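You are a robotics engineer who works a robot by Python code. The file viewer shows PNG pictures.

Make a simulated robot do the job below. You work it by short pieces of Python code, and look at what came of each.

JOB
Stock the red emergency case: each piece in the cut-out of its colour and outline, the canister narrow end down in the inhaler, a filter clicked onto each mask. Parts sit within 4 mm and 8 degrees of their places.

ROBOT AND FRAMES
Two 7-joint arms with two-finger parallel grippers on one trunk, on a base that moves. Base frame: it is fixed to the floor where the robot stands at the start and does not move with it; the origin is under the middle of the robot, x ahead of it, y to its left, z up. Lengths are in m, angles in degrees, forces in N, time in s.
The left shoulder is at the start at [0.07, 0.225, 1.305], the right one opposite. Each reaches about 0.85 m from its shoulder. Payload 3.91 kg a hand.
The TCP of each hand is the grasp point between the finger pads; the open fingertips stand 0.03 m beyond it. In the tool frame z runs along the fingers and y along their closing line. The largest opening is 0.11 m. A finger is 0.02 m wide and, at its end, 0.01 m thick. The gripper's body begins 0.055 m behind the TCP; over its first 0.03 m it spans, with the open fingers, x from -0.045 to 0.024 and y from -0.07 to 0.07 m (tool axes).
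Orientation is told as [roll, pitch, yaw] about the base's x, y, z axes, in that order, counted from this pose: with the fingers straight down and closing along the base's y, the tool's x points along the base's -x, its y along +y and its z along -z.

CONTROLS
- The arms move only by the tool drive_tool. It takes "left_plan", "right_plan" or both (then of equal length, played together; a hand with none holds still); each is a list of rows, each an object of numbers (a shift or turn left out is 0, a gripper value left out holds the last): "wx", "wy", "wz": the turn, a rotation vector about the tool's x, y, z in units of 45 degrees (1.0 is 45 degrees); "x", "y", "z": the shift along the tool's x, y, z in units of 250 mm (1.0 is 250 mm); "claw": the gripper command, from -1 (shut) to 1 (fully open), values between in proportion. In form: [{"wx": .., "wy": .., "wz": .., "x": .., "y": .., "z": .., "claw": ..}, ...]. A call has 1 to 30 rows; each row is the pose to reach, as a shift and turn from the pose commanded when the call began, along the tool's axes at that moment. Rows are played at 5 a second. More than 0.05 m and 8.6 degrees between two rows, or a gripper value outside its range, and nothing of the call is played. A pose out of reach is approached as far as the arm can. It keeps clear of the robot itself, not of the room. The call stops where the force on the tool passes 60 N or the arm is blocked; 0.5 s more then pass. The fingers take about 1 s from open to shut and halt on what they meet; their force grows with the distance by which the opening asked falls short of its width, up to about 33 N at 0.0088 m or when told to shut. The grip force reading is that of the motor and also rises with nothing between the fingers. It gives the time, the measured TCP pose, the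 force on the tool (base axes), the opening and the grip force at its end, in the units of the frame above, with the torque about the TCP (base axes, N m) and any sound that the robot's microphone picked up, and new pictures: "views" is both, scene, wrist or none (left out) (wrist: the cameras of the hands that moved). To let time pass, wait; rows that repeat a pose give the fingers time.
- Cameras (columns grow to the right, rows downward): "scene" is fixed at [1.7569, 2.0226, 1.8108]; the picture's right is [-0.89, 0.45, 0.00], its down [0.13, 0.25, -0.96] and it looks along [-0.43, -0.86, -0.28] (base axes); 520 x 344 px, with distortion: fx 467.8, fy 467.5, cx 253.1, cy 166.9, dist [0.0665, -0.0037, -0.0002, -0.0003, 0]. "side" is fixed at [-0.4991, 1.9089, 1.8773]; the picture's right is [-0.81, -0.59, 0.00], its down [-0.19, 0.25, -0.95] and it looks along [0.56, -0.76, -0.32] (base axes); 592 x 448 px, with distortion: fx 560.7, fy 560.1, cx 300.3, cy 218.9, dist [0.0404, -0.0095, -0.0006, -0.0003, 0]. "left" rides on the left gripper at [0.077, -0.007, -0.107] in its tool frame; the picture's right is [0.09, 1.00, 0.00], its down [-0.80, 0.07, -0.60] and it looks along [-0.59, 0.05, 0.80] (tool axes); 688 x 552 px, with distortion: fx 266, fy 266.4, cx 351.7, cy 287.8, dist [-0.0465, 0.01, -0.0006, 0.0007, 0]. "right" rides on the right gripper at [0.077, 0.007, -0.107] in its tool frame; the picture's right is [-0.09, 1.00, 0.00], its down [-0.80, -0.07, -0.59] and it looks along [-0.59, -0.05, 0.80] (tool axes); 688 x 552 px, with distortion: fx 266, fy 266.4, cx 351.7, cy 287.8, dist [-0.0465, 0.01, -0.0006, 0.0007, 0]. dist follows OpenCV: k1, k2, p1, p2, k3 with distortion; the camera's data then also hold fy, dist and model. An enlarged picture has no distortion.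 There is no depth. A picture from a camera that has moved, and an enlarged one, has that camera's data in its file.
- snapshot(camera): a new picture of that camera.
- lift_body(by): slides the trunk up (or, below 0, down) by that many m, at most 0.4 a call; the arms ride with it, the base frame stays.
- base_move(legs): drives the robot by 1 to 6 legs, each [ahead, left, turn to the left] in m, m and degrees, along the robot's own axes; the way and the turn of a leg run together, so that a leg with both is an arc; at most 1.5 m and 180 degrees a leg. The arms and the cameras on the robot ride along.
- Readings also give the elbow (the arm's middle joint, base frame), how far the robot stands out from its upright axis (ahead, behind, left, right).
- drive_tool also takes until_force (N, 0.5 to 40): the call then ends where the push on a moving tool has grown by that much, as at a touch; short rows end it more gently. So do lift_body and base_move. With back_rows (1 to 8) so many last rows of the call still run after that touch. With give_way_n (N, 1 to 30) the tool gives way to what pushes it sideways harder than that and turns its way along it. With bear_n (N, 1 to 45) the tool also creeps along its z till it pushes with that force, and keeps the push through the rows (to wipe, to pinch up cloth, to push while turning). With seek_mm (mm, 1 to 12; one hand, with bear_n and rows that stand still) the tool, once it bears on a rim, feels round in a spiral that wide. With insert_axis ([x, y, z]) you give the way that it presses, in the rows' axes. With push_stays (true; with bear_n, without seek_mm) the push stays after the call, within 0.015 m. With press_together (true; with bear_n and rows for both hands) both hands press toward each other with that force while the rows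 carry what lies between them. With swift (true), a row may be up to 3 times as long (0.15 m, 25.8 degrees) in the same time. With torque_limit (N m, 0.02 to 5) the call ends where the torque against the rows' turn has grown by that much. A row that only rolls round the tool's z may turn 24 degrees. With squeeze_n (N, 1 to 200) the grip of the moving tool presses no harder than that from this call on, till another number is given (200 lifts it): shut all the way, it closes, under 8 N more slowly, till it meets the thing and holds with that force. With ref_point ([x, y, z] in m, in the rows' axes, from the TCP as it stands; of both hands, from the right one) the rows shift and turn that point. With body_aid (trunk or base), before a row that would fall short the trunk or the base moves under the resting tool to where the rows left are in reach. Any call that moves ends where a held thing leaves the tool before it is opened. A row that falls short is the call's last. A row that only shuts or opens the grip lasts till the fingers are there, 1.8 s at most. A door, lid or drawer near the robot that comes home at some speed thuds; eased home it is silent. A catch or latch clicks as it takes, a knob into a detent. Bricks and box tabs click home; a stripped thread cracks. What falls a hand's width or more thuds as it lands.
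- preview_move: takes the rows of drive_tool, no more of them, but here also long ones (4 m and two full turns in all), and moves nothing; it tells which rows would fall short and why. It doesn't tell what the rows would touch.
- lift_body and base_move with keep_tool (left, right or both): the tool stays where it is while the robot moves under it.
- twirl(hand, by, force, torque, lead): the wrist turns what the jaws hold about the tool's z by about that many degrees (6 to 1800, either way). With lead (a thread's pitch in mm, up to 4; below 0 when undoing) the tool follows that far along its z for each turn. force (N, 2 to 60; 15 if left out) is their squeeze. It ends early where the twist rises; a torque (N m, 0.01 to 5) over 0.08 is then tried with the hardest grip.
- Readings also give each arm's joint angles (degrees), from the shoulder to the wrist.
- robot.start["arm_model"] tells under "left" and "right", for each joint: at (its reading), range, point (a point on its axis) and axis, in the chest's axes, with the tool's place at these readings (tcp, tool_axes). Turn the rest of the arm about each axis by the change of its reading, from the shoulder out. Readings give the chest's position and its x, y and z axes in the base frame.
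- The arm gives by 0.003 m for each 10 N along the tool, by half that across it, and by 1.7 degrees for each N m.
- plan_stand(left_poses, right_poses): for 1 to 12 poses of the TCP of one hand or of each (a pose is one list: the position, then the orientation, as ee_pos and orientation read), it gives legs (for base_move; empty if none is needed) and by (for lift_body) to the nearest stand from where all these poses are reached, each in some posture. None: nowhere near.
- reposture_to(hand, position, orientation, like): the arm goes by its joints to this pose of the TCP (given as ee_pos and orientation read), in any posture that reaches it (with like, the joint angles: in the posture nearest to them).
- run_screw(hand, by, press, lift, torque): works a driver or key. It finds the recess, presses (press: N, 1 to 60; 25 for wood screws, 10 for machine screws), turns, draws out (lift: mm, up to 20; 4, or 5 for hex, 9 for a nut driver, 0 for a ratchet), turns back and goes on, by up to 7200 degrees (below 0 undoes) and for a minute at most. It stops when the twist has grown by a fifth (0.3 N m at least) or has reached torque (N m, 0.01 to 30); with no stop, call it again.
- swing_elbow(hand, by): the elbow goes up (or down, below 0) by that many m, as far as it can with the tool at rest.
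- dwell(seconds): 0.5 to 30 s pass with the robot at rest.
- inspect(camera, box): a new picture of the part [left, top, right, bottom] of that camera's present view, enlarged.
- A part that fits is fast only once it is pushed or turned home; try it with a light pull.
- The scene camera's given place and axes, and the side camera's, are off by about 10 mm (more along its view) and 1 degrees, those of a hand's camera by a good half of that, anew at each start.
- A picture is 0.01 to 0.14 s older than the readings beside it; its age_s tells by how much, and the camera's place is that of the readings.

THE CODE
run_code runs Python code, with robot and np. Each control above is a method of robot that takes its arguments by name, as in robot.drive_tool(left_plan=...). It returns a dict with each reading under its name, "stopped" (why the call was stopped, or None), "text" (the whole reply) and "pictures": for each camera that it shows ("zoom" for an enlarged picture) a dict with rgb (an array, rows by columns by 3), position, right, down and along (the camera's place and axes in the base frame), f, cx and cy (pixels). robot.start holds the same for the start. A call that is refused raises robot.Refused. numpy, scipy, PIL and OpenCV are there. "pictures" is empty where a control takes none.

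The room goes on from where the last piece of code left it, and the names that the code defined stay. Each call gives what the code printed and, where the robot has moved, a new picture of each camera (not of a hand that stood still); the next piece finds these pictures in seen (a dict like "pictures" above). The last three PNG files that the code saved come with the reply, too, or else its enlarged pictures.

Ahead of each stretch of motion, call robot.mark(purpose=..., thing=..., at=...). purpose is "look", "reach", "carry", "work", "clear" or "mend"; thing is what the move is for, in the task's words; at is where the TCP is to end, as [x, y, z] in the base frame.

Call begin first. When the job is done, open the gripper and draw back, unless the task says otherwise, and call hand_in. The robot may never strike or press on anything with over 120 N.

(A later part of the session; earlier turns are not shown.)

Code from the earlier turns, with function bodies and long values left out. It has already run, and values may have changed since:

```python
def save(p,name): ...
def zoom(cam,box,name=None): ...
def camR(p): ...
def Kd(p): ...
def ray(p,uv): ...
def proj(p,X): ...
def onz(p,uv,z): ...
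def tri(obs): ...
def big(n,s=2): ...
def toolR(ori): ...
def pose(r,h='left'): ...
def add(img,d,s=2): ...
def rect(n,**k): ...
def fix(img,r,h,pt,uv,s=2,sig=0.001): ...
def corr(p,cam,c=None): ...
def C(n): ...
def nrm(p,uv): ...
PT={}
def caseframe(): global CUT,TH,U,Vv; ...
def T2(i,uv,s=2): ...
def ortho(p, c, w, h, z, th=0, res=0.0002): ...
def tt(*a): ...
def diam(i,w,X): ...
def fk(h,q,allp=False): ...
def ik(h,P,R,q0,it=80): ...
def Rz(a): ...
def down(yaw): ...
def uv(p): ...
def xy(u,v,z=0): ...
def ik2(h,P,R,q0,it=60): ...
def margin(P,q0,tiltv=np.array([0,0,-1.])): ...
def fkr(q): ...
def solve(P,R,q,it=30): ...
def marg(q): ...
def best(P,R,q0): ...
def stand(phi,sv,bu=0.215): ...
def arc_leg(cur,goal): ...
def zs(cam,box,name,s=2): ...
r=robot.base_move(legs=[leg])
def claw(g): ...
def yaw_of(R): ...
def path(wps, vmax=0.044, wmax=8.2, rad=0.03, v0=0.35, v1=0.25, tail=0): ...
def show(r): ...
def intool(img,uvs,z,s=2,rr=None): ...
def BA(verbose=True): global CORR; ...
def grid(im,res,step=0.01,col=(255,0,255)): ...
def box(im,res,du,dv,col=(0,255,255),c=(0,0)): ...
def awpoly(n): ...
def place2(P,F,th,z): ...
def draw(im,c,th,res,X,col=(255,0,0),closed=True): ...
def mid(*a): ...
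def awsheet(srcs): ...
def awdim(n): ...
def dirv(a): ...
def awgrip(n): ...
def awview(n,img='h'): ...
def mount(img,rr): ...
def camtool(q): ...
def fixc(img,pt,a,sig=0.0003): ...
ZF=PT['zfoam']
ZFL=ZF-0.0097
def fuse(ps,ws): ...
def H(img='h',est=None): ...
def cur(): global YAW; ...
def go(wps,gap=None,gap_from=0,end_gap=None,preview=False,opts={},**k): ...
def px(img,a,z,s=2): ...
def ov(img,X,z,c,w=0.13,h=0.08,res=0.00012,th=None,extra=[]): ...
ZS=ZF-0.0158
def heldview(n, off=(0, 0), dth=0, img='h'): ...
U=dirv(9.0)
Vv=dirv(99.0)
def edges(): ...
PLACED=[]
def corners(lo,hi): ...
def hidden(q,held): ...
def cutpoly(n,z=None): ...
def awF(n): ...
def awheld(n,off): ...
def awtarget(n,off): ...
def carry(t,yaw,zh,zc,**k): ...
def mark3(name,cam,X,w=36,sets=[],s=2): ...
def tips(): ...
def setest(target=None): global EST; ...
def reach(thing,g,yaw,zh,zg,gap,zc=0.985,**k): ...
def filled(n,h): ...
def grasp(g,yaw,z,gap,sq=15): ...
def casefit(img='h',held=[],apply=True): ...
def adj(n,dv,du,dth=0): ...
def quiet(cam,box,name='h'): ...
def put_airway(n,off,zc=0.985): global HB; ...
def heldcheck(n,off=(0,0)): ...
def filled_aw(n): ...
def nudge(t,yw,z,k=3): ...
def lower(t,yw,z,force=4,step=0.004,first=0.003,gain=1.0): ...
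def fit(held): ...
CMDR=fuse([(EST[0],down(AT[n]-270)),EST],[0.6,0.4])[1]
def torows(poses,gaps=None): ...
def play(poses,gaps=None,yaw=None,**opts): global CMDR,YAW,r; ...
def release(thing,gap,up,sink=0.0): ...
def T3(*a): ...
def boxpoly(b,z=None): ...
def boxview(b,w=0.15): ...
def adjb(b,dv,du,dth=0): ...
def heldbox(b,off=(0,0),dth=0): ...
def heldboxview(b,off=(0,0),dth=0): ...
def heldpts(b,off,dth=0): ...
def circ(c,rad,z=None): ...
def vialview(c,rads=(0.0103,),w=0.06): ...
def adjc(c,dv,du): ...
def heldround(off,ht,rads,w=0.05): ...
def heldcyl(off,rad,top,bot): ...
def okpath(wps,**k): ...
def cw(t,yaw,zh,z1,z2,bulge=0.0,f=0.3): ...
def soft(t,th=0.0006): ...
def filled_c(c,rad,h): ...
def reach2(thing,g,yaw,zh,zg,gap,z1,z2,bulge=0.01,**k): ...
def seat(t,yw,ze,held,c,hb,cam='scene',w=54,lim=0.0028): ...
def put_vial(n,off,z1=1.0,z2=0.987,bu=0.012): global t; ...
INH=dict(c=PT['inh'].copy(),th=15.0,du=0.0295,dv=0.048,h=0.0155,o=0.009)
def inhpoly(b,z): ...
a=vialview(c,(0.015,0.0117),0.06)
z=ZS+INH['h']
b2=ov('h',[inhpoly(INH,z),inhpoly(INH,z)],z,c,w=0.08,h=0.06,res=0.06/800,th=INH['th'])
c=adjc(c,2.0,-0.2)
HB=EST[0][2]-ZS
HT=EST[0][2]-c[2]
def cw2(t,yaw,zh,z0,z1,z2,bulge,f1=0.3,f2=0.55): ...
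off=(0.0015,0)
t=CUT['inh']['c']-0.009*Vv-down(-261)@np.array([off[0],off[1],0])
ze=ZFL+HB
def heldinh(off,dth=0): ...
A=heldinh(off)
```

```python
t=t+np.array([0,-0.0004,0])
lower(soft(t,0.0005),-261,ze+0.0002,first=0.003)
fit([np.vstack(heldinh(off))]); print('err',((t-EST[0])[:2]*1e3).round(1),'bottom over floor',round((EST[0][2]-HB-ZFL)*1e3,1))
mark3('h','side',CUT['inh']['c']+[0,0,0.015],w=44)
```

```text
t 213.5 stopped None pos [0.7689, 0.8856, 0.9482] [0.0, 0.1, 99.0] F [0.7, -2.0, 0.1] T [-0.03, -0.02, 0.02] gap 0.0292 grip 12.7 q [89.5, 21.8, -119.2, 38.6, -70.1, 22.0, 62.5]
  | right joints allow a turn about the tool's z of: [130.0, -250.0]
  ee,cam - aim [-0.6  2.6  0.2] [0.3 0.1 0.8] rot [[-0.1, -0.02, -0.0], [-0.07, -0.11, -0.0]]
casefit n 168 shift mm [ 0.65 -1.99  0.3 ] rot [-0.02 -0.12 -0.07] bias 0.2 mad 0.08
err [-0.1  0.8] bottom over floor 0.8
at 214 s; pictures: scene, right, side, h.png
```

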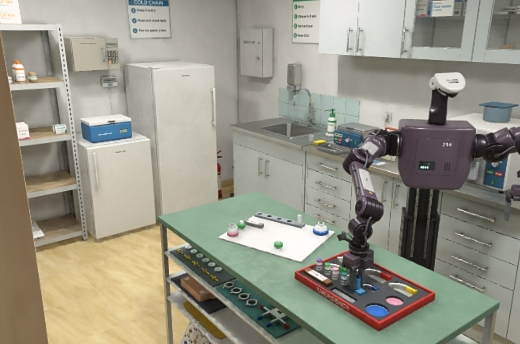

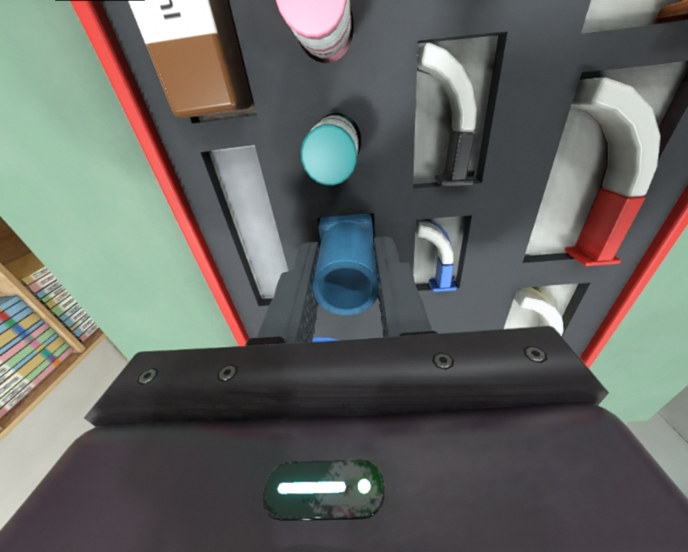

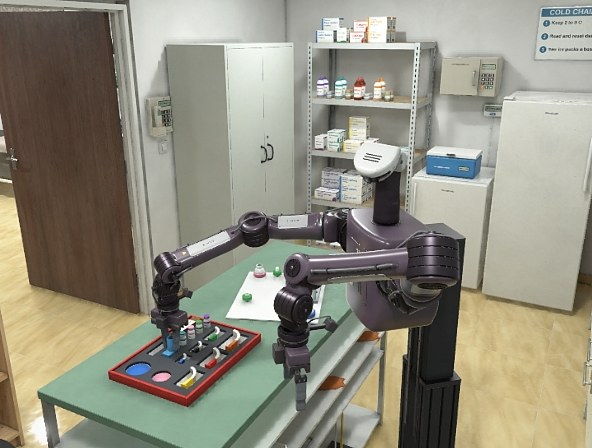

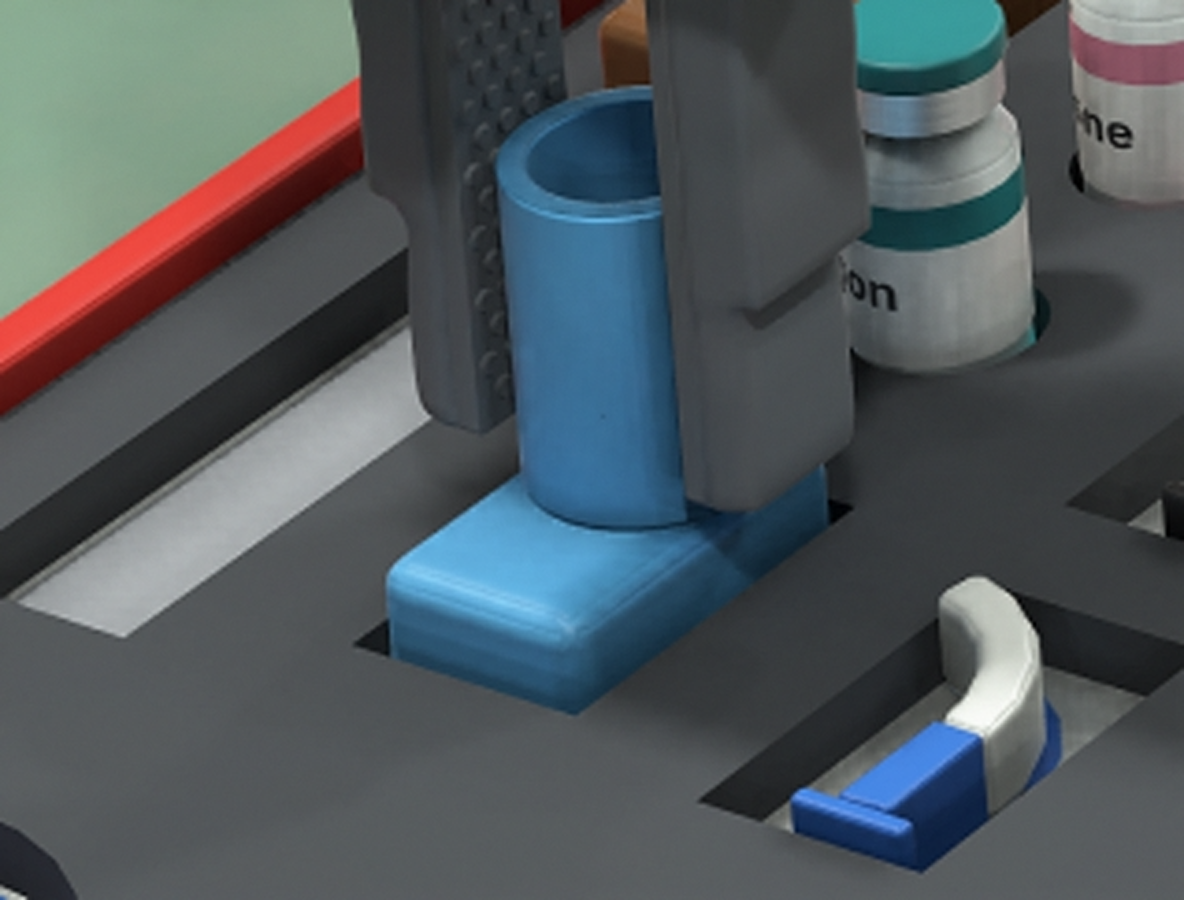

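```python
release('inhaler',0.042,0.05,sink=0.0006); PLACED.append(np.vstack([cutpoly('inh'),cutpoly('inh',ZFL+0.02),circ(CUT['inh']['c']-0.009*Vv,0.016,ZFL+0.062)]))
fit([]); MOUTH=CUT['inh']['c']-0.009*Vv; MOUTH[2]=ZFL+0.0612
quiet('right',[270,160,430,340]); save(vialview(MOUTH,(0.015,0.0117),0.05),'o2.png'); MY=cur()[2]
n='can'; c=PT['can'].copy()
reach2('canister',c,-261,0.988,0.9637,0.036,0.985,0.988,bulge=0.015)
quiet('right',[270,140,430,330]); save(vialview(c,(0.0108,)),'o1.png')
mark3('m_side','side',MOUTH-[0,0,0.01],w=30,sets=[circ(MOUTH,0.015),circ(MOUTH,0.0117)])
```

```text
t 215.9 stopped None pos [0.768, 0.8832, 0.9984] [0.1, 0.2, 99.1] F [-0.6, -0.1, -0.2] T [0.02, 0.0, -0.01] gap 0.0422 grip 0.1 q [95.1, 24.1, -117.6, 42.9, -75.4, 21.5, 62.1]
  | right joints allow a turn about the tool's z of: [120.0, -250.0]
  ee,cam - aim [-2.1  1.5  0.3] [-0.5  1.5 -0.7] rot [[-0.2, 0.08, 0.1], [-0.09, -0.06, 0.01]]
casefit n 251 shift mm [ 0.6  -1.08  0.44] rot [-0.3   0.04  0.03] bias 0.13 mad 0.16
t 220.5 stopped None pos [0.629, 0.3024, 0.9852] [0.1, 0.1, 99.1] F [-0.1, -0.8, 0.8] T [0.0, -0.03, -0.03] gap 0.0361 grip 0.0 q [71.3, 138.4, -97.8, 117.3, -65.5, 3.1, 20.3]
  | right joints allow a turn about the tool's z of: [150.0, -210.0]
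  ee,cam - aim [ 0.7  1.8 -1.3] [ 0.6 -0.  -0.8] rot [[-0.11, 0.08, 0.1], [-0.17, -0.01, 0.01]]
at 221 s; pictures: scene, right, side, o2.png, o1.png, m_side.png
```

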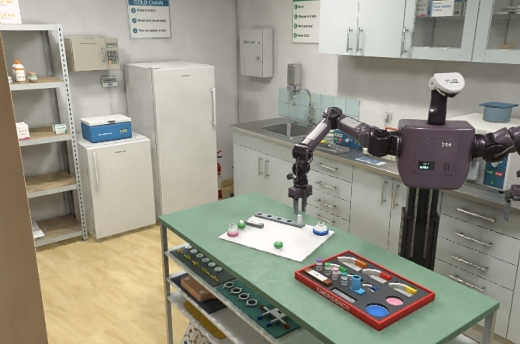

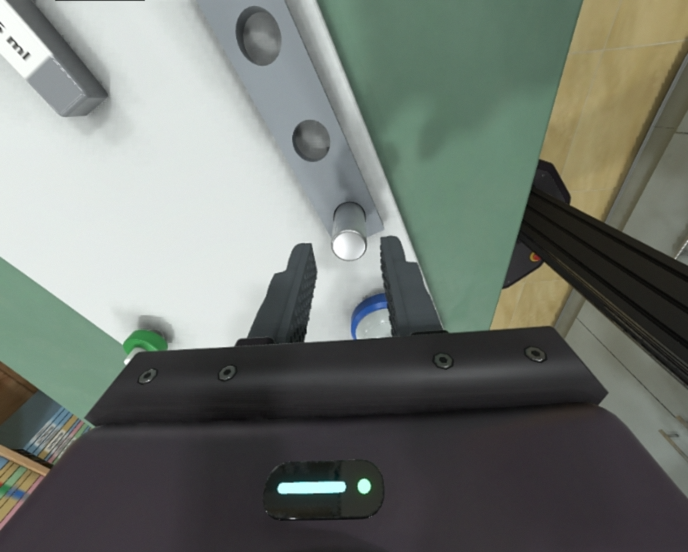

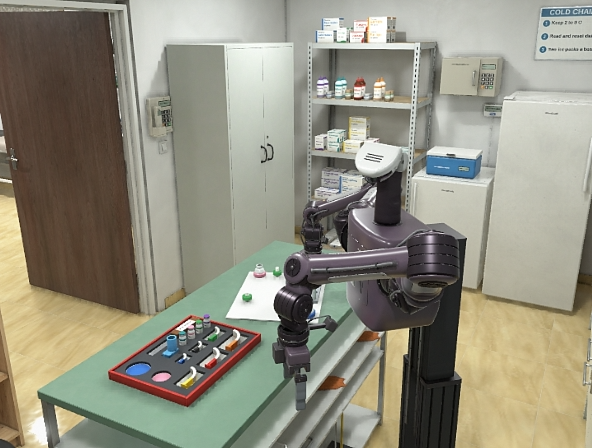

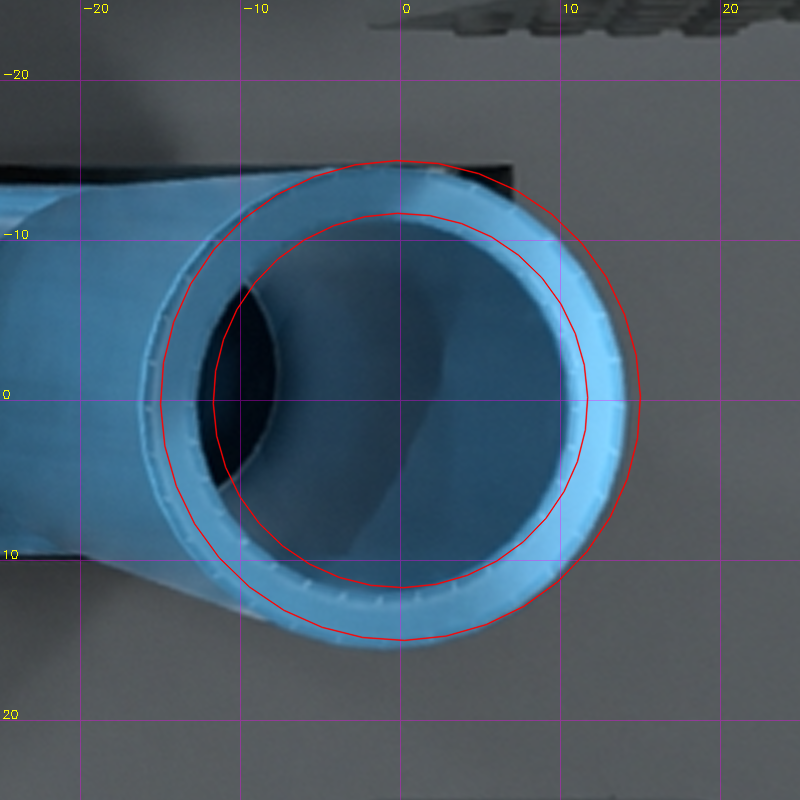

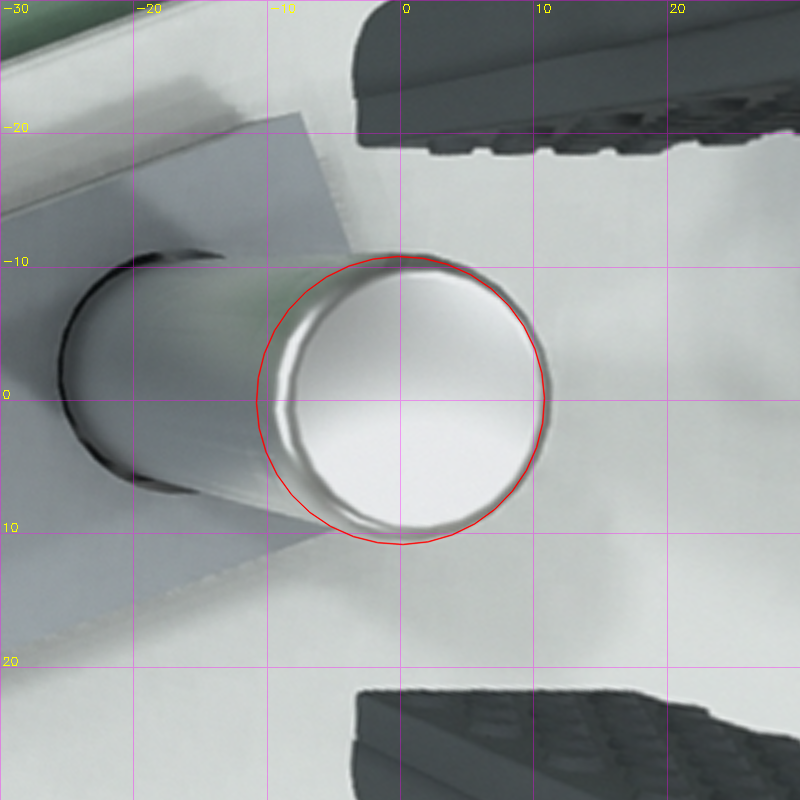

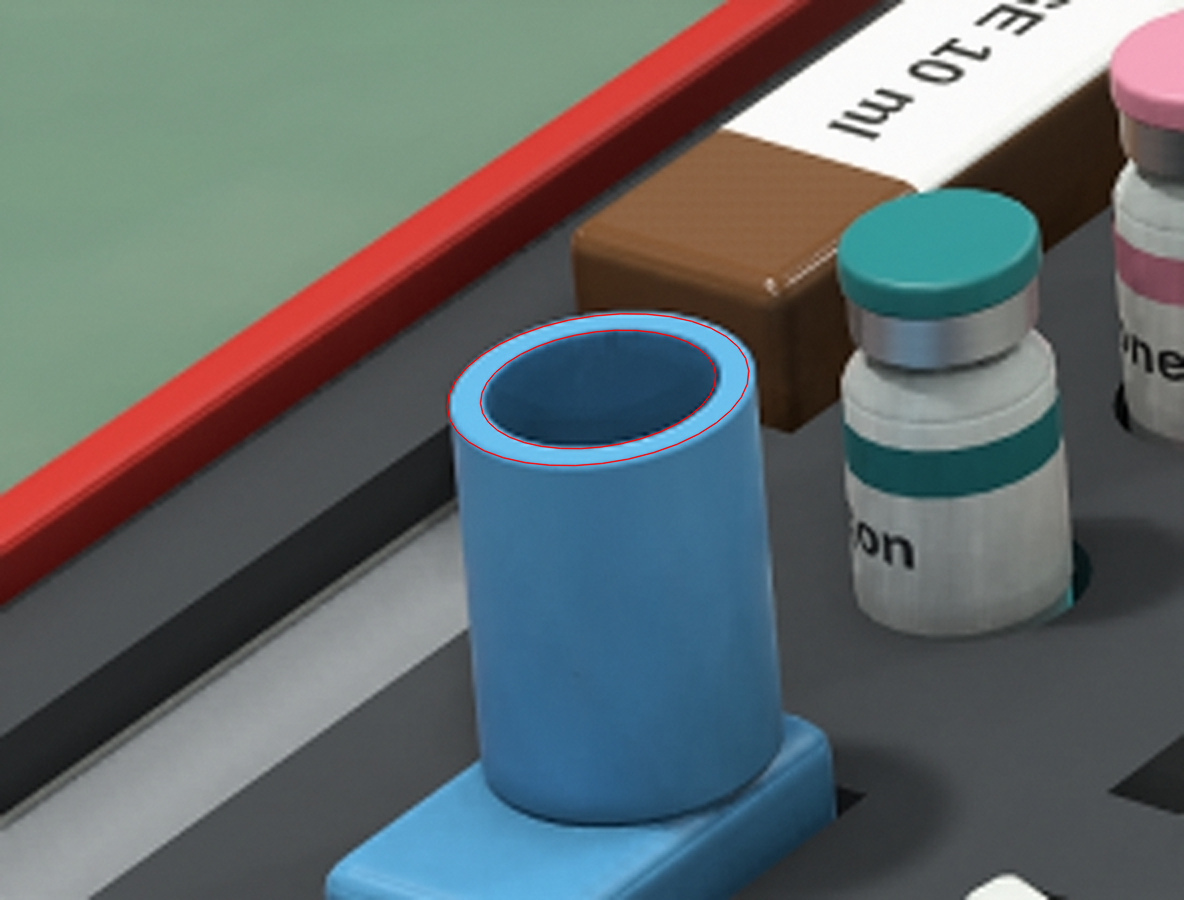

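```python
MOUTH=MOUTH-0.0009*Vv+0.0003*U
c=adjc(c,1.2,-0.1)
grasp(c,-261,c[2]-0.0105+0.03,0.036,sq=15)
HB=EST[0][2]-ZS; HT=EST[0][2]-c[2]
print(HB,HT,c); save(heldround((0,0),HT,(0.0108,0.0095)),'o1.png')
zh=MOUTH[2]+0.003+HB; print(zh)
def cw3(t,zh,z0,z1,z2,bulge,f1=0.35,f2=0.7):
    p,R,y=cur(); d=np.array([t[0]-p[0],t[1]-p[1],0]); a=p+f1*d+bulge*U; b=p+f2*d
    return [(p[0],p[1],z0,y),(a[0],a[1],z1,y),(b[0],b[1],z2,y),(t[0],t[1],z2,y),(t[0],t[1],zh,y)]
for z0,z1,z2 in ((0.995,0.995,zh+0.012),(0.992,0.99,zh+0.012),(0.995,1.003,zh+0.012)):
    print(z0,z1,z2,[okpath(cw3(MOUTH,zh,z0,z1,z2,bu),vmax=vm,v0=0.3,v1=0.22,rad=0.015) for bu in(0.0,0.03) for vm in(0.044,0.038)])
```

```text
t 223.3 stopped None pos [0.6268, 0.3038, 0.9632] [0.2, 0.2, 99.1] F [0.0, 0.4, 2.7] T [-0.01, -0.07, -0.03] gap 0.0208 grip 12.9 q [71.7, 136.1, -102.2, 115.9, -62.1, 1.2, 20.2]
  | right_mean force: [0.06, -0.1, 0.63] / right joints allow a turn about the tool's z of: [150.0, -210.0]
  ee,cam - aim [-1.2  2.1  0.4] [ 0.7 -0.6  0.6] rot [[-0.23, 0.17, 0.1], [-0.28, 0.2, 0.03]]
0.07778171576355553 0.01982564877690063 [0.628  0.3017 0.9448]
1.0349491609167727
0.995 0.995 1.0469491609167727 [False, False, False, False]
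0.992 0.99 1.0469491609167727 [False, False, False, False]
0.995 1.003 1.0469491609167727 [False, False, False, False]
at 223 s; pictures: scene, right, side, o1.png
```

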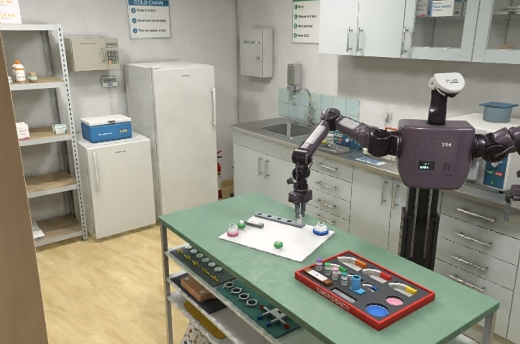

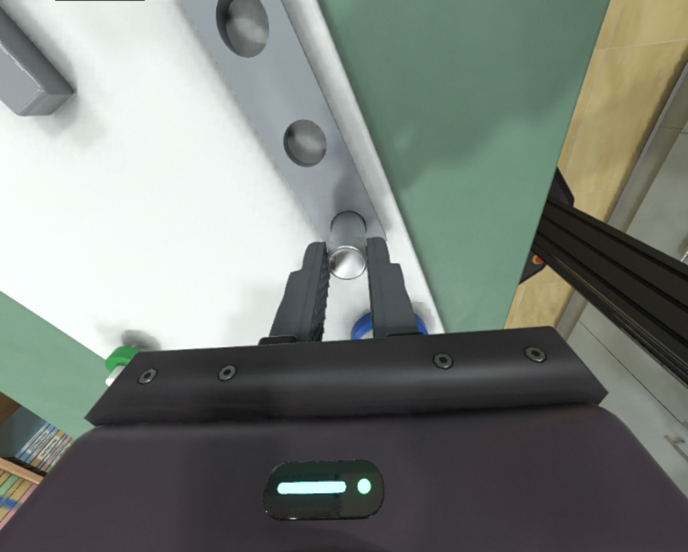

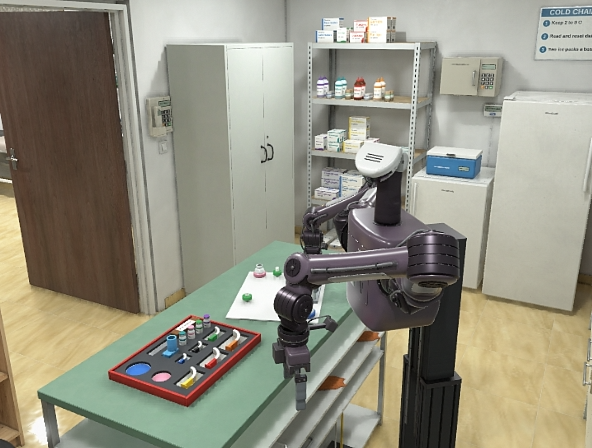

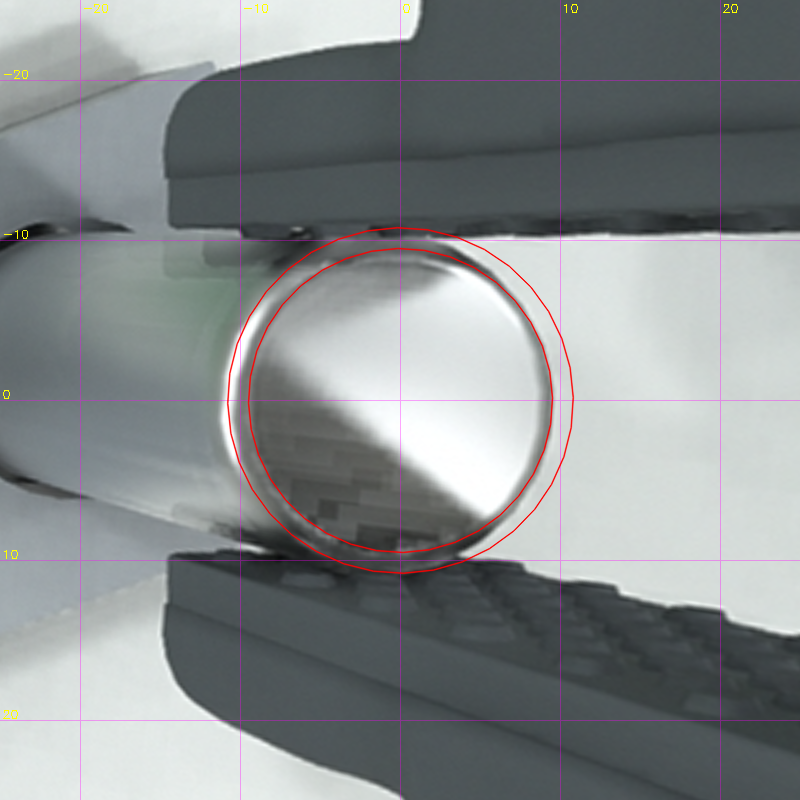

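```python
def why(wps,**k):
    poses,Q=path(wps,**k)
    return len(poses),(robot.preview_move(right_plan=torows(poses))['text'][:170] if len(poses)<=30 else None)
print(why(cw3(MOUTH,zh,0.992,0.99,zh+0.012,0.03),vmax=0.04,rad=0.015))
p=EST[0]; y=-261
for xm,zm,ym in ((0.70,0.985,0.58),(0.74,0.985,0.58),(0.74,0.978,0.58),(0.76,0.99,0.56),(0.70,0.978,0.6)):
    w=[(p[0],p[1],0.988,y),(0.69,0.40,zm,y),(xm,ym,zm,y),(0.745,0.74,zh+0.002,y),(MOUTH[0]-0.004,MOUTH[1]-0.03,zh+0.01,y),(MOUTH[0],MOUTH[1],zh,y)]
    print(xm,zm,ym,why(w,vmax=0.04,rad=0.02))
```

```text
(19, 'right hand would fall short: row 17, 18, 19 (row 17: joint 1, 2 at its end (1 is at the shoulder); short by 0.03 m and 0.0 degrees; another posture of the arm reaches the')
0.7 0.985 0.58 (19, 'every row is in reach')
0.74 0.985 0.58 (19, 'every row is in reach')
0.74 0.978 0.58 (19, 'every row is in reach')
0.76 0.99 0.56 (19, 'every row is in reach')
0.7 0.978 0.6 (19, 'every row is in reach')
at 223 s; pictures: scene, side
```

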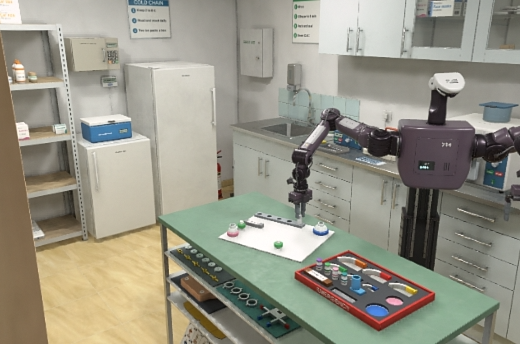

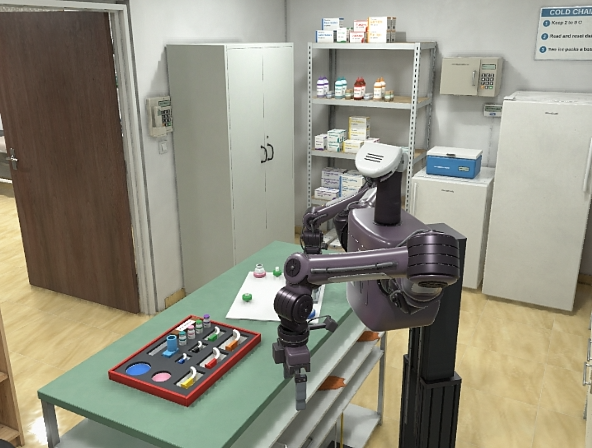

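```python
off=(0.0004,0); t=MOUTH-down(-261)@np.array([off[0],off[1],0])
robot.mark(purpose='carry',thing='canister',at=[float(t[0]),float(t[1]),float(MOUTH[2]+0.033)])
w=[(p[0],p[1],0.994,y),(0.69,0.40,0.986,y),(0.74,0.565,0.985,y),(0.747,0.74,zh+0.003,y),(t[0]-0.004,t[1]-0.025,zh+0.01,y),(t[0],t[1],zh,y)]
go(w,vmax=0.04,rad=0.012,v0=0.18,v1=0.18)
assert r['right_finger_gap']>0.018
ok=fit([heldcyl(off,0.011,HT,HB)]); print('err',((t-EST[0])[:2]*1e3).round(1),'over mouth',round((EST[0][2]-HB-MOUTH[2])*1e3,1))
A=heldcyl(off,0.0108,HT,HB-0.008)
for cam in('side','scene'): mark3('m_'+cam,cam,EST[0]-[0,0,0.058],w=48,sets=[A[:36],A[36:],circ(MOUTH,0.0117)])
```

```text
t 228.2 stopped None pos [0.7679, 0.8834, 1.0337] [-0.4, 0.0, 99.1] F [0.1, 0.7, 0.0] T [0.01, 0.01, -0.02] gap 0.0208 grip 13.1 q [101.1, 24.5, -121.9, 46.6, -76.3, 25.5, 64.0]
  | right joints allow a turn about the tool's z of: [110.0, -250.0]
  ee,cam - aim [-2.7  2.4  0.3] [-1.2  2.1  1.5] rot [[0.06, -0.4, 0.1], [-0.01, -0.24, -0.0]]
casefit n 294 shift mm [-0.89 -0.82  0.48] rot [ 0.02 -0.34  0.11] bias 0.15 mad 0.13
err [ 2.  -0.6] over mouth 4.1
at 228 s; pictures: scene, right, side, m_side.png, m_scene.png
```

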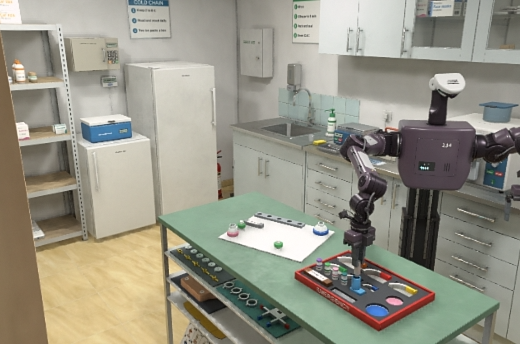

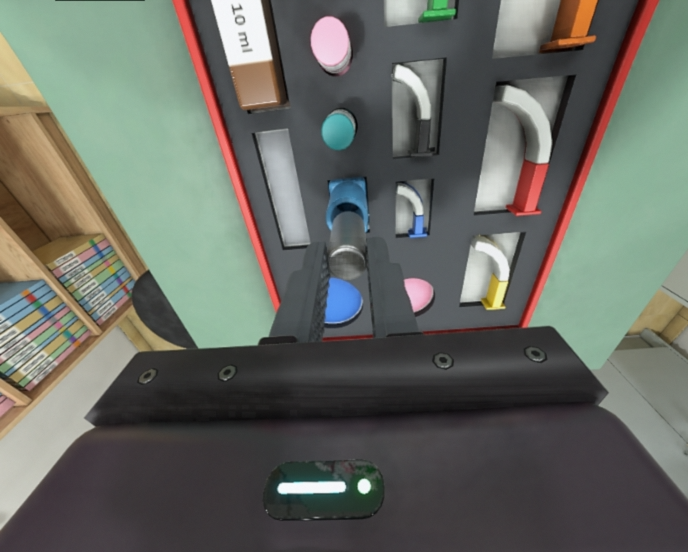

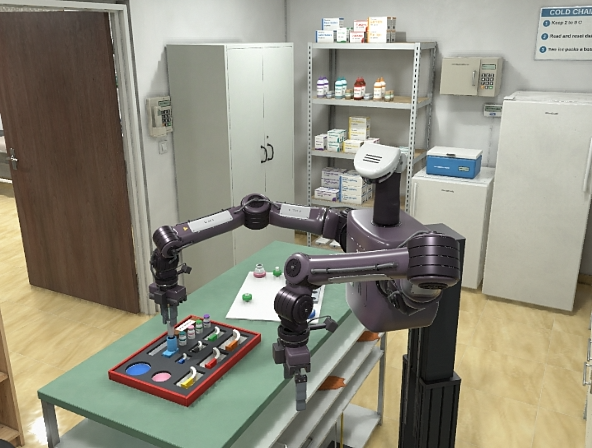

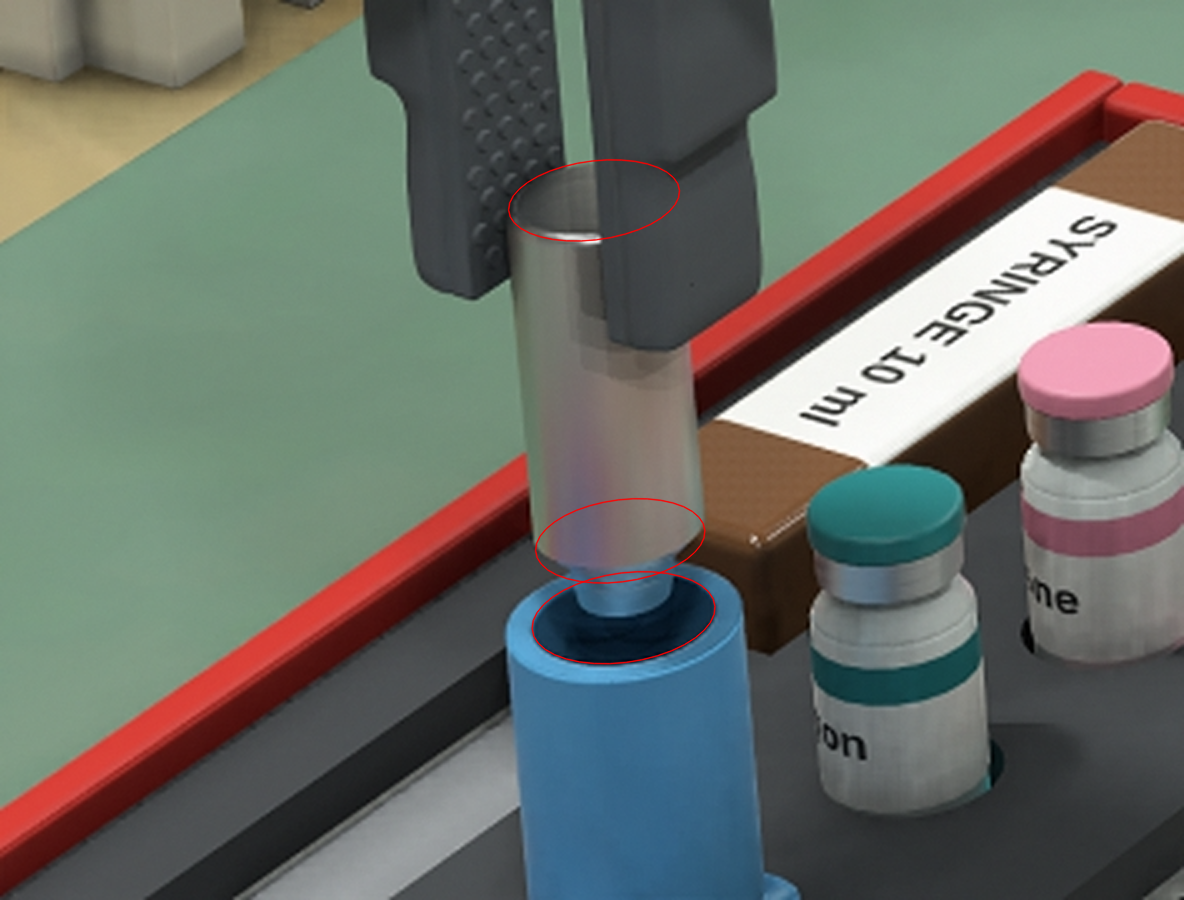

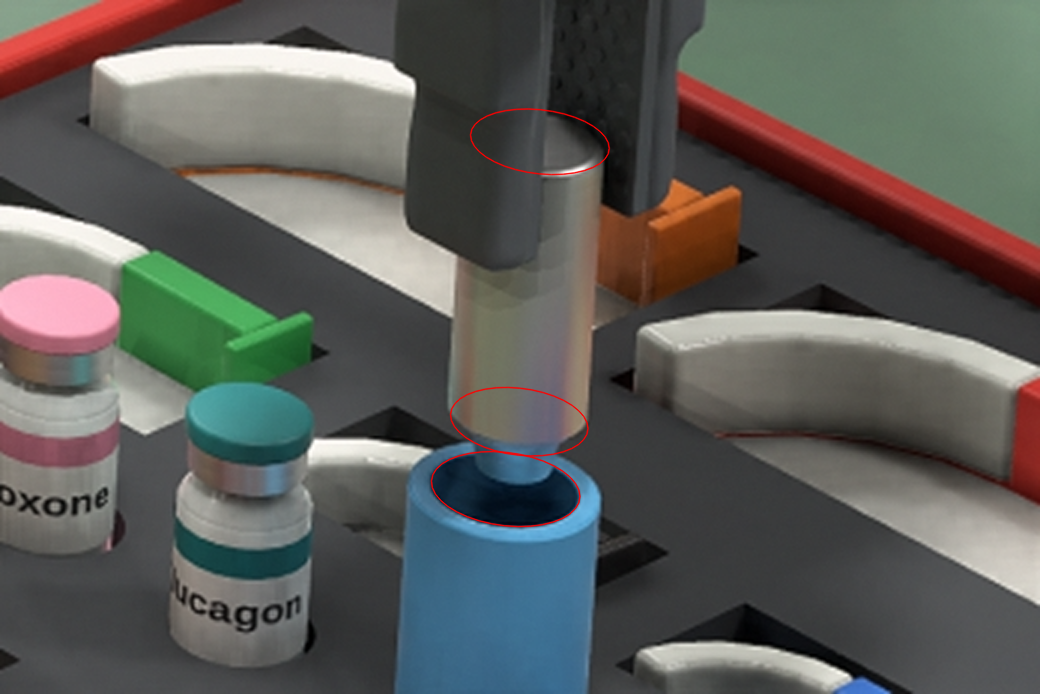

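```python
def canerr():
    p,R=EST; b=p+R@np.array([off[0],off[1],HB-0.009]); return MOUTH-b
e=canerr(); print(e*1e3)
tg=EST[0]+e*[1,1,0]
nudge(soft(tg,0.0004),-261,EST[0][2]+e[2]+0.003)
ok=fit([heldcyl(off,0.011,HT,HB)]); print(canerr()*1e3)
A=heldcyl(off,0.0108,HT,HB-0.009)
for cam in('side','scene'): mark3('m_'+cam,cam,MOUTH+[0,0,0.004],w=22,sets=[A[36:],circ(MOUTH,0.0117)])
```

```text
[  1.3791  -0.6015 -13.1178]
t 229.8 stopped None pos [0.7692, 0.8813, 1.0235] [0.2, -0.1, 99.0] F [0.1, -0.1, -0.9] T [0.01, 0.0, -0.01] gap 0.0208 grip 12.8 q [99.8, 24.8, -121.8, 46.0, -75.5, 25.6, 63.6]
  | right joints allow a turn about the tool's z of: [110.0, -250.0]
  ee,cam - aim [-0.3 -0.  -0.9] [ 1.4 -1.1 -0.3] rot [[0.07, 0.21, 0.0], [0.15, 0.23, -0.05]]
casefit n 291 shift mm [ 0.52 -1.48 -0.18] rot [-0.01 -0.08  0.13] bias 0.16 mad 0.15
[ 0.1511  1.4613 -2.4611]
at 230 s; pictures: scene, right, side, m_side.png, m_scene.png
```

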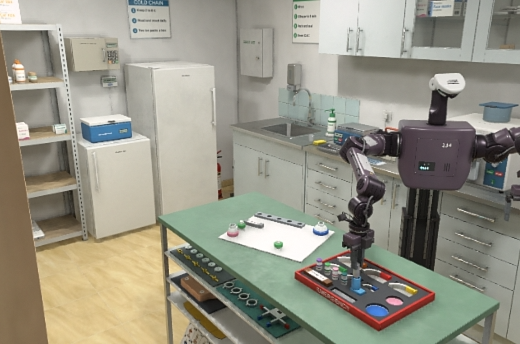

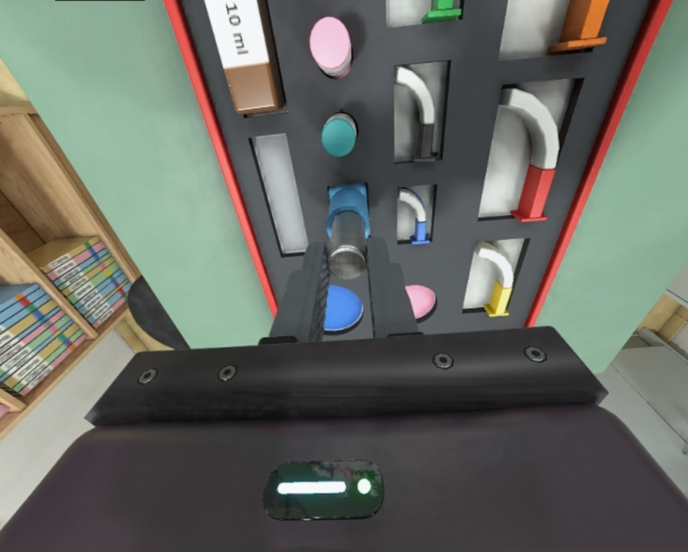

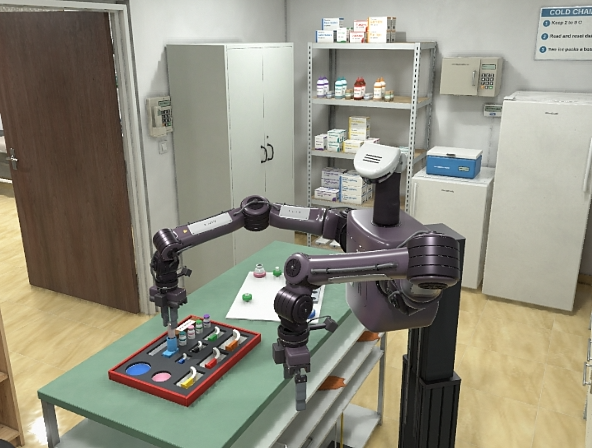

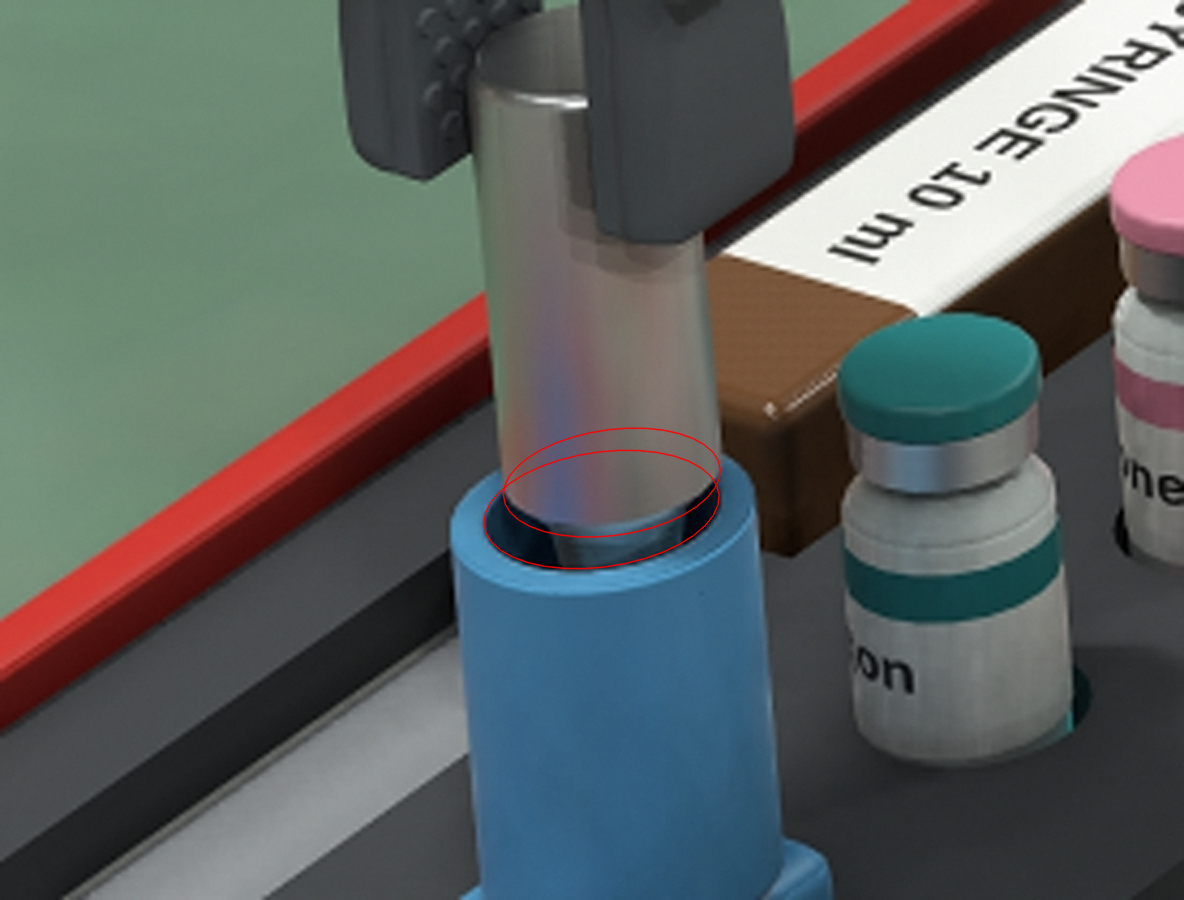

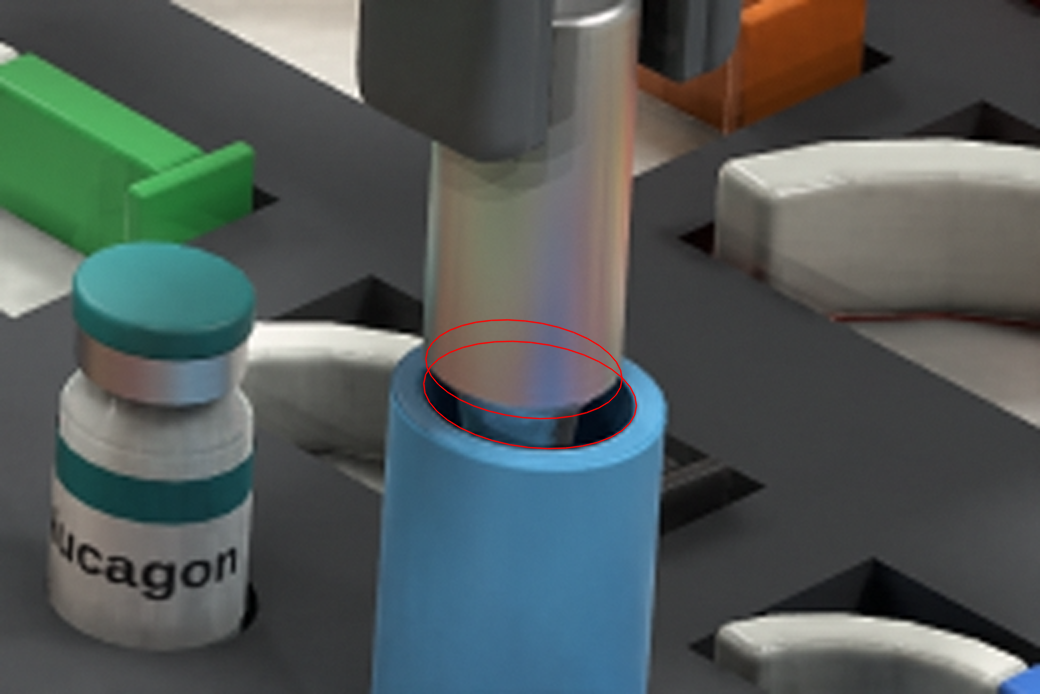

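```python
p,R,y=cur(); a=p+np.array([0.0001,0.0010,0]); 
dz=[0.0005,0.0015,0.003,0.0048,0.007,0.011,0.016,0.021,0.026,0.030,0.0325,0.0342,0.0355,0.0367,0.038]
poses=[(a-np.array([0,0,d]),CMDR) for d in dz]
play(poses,None,y,until_force=4)
fit([heldcyl(off,0.011,HT,HB)]); print('stem below mouth',round((MOUTH[2]-EST[0][2]+HB)*1e3,1),'tips over mouth',round((EST[0][2]-0.03-MOUTH[2])*1e3,1))
for cam in('side','scene'): mark3('m_'+cam,cam,MOUTH-[0,0,0.012],w=44)
```

```text
t 233.0 stopped None pos [0.7702, 0.8831, 0.9868] [0.1, -0.1, 98.9] F [0.4, 0.4, 3.3] T [0.02, -0.03, 0.01] gap 0.0208 grip 12.7 q [95.4, 23.5, -121.7, 43.0, -72.3, 24.8, 63.7]
  | right joints allow a turn about the tool's z of: [120.0, -250.0]
  ee,cam - aim [-0.4  2.7  0.9] [2.3 1.9 1.3] rot [[0.06, 0.07, -0.09], [0.03, 0.03, -0.03]]
casefit n 227 shift mm [ 0.38 -1.14  1.06] rot [-0.1   0.04  0.06] bias 0.14 mad 0.14
stem below mouth 42.8 tips over mouth 5.0
at 233 s; pictures: scene, right, side, m_side.png, m_scene.png
```

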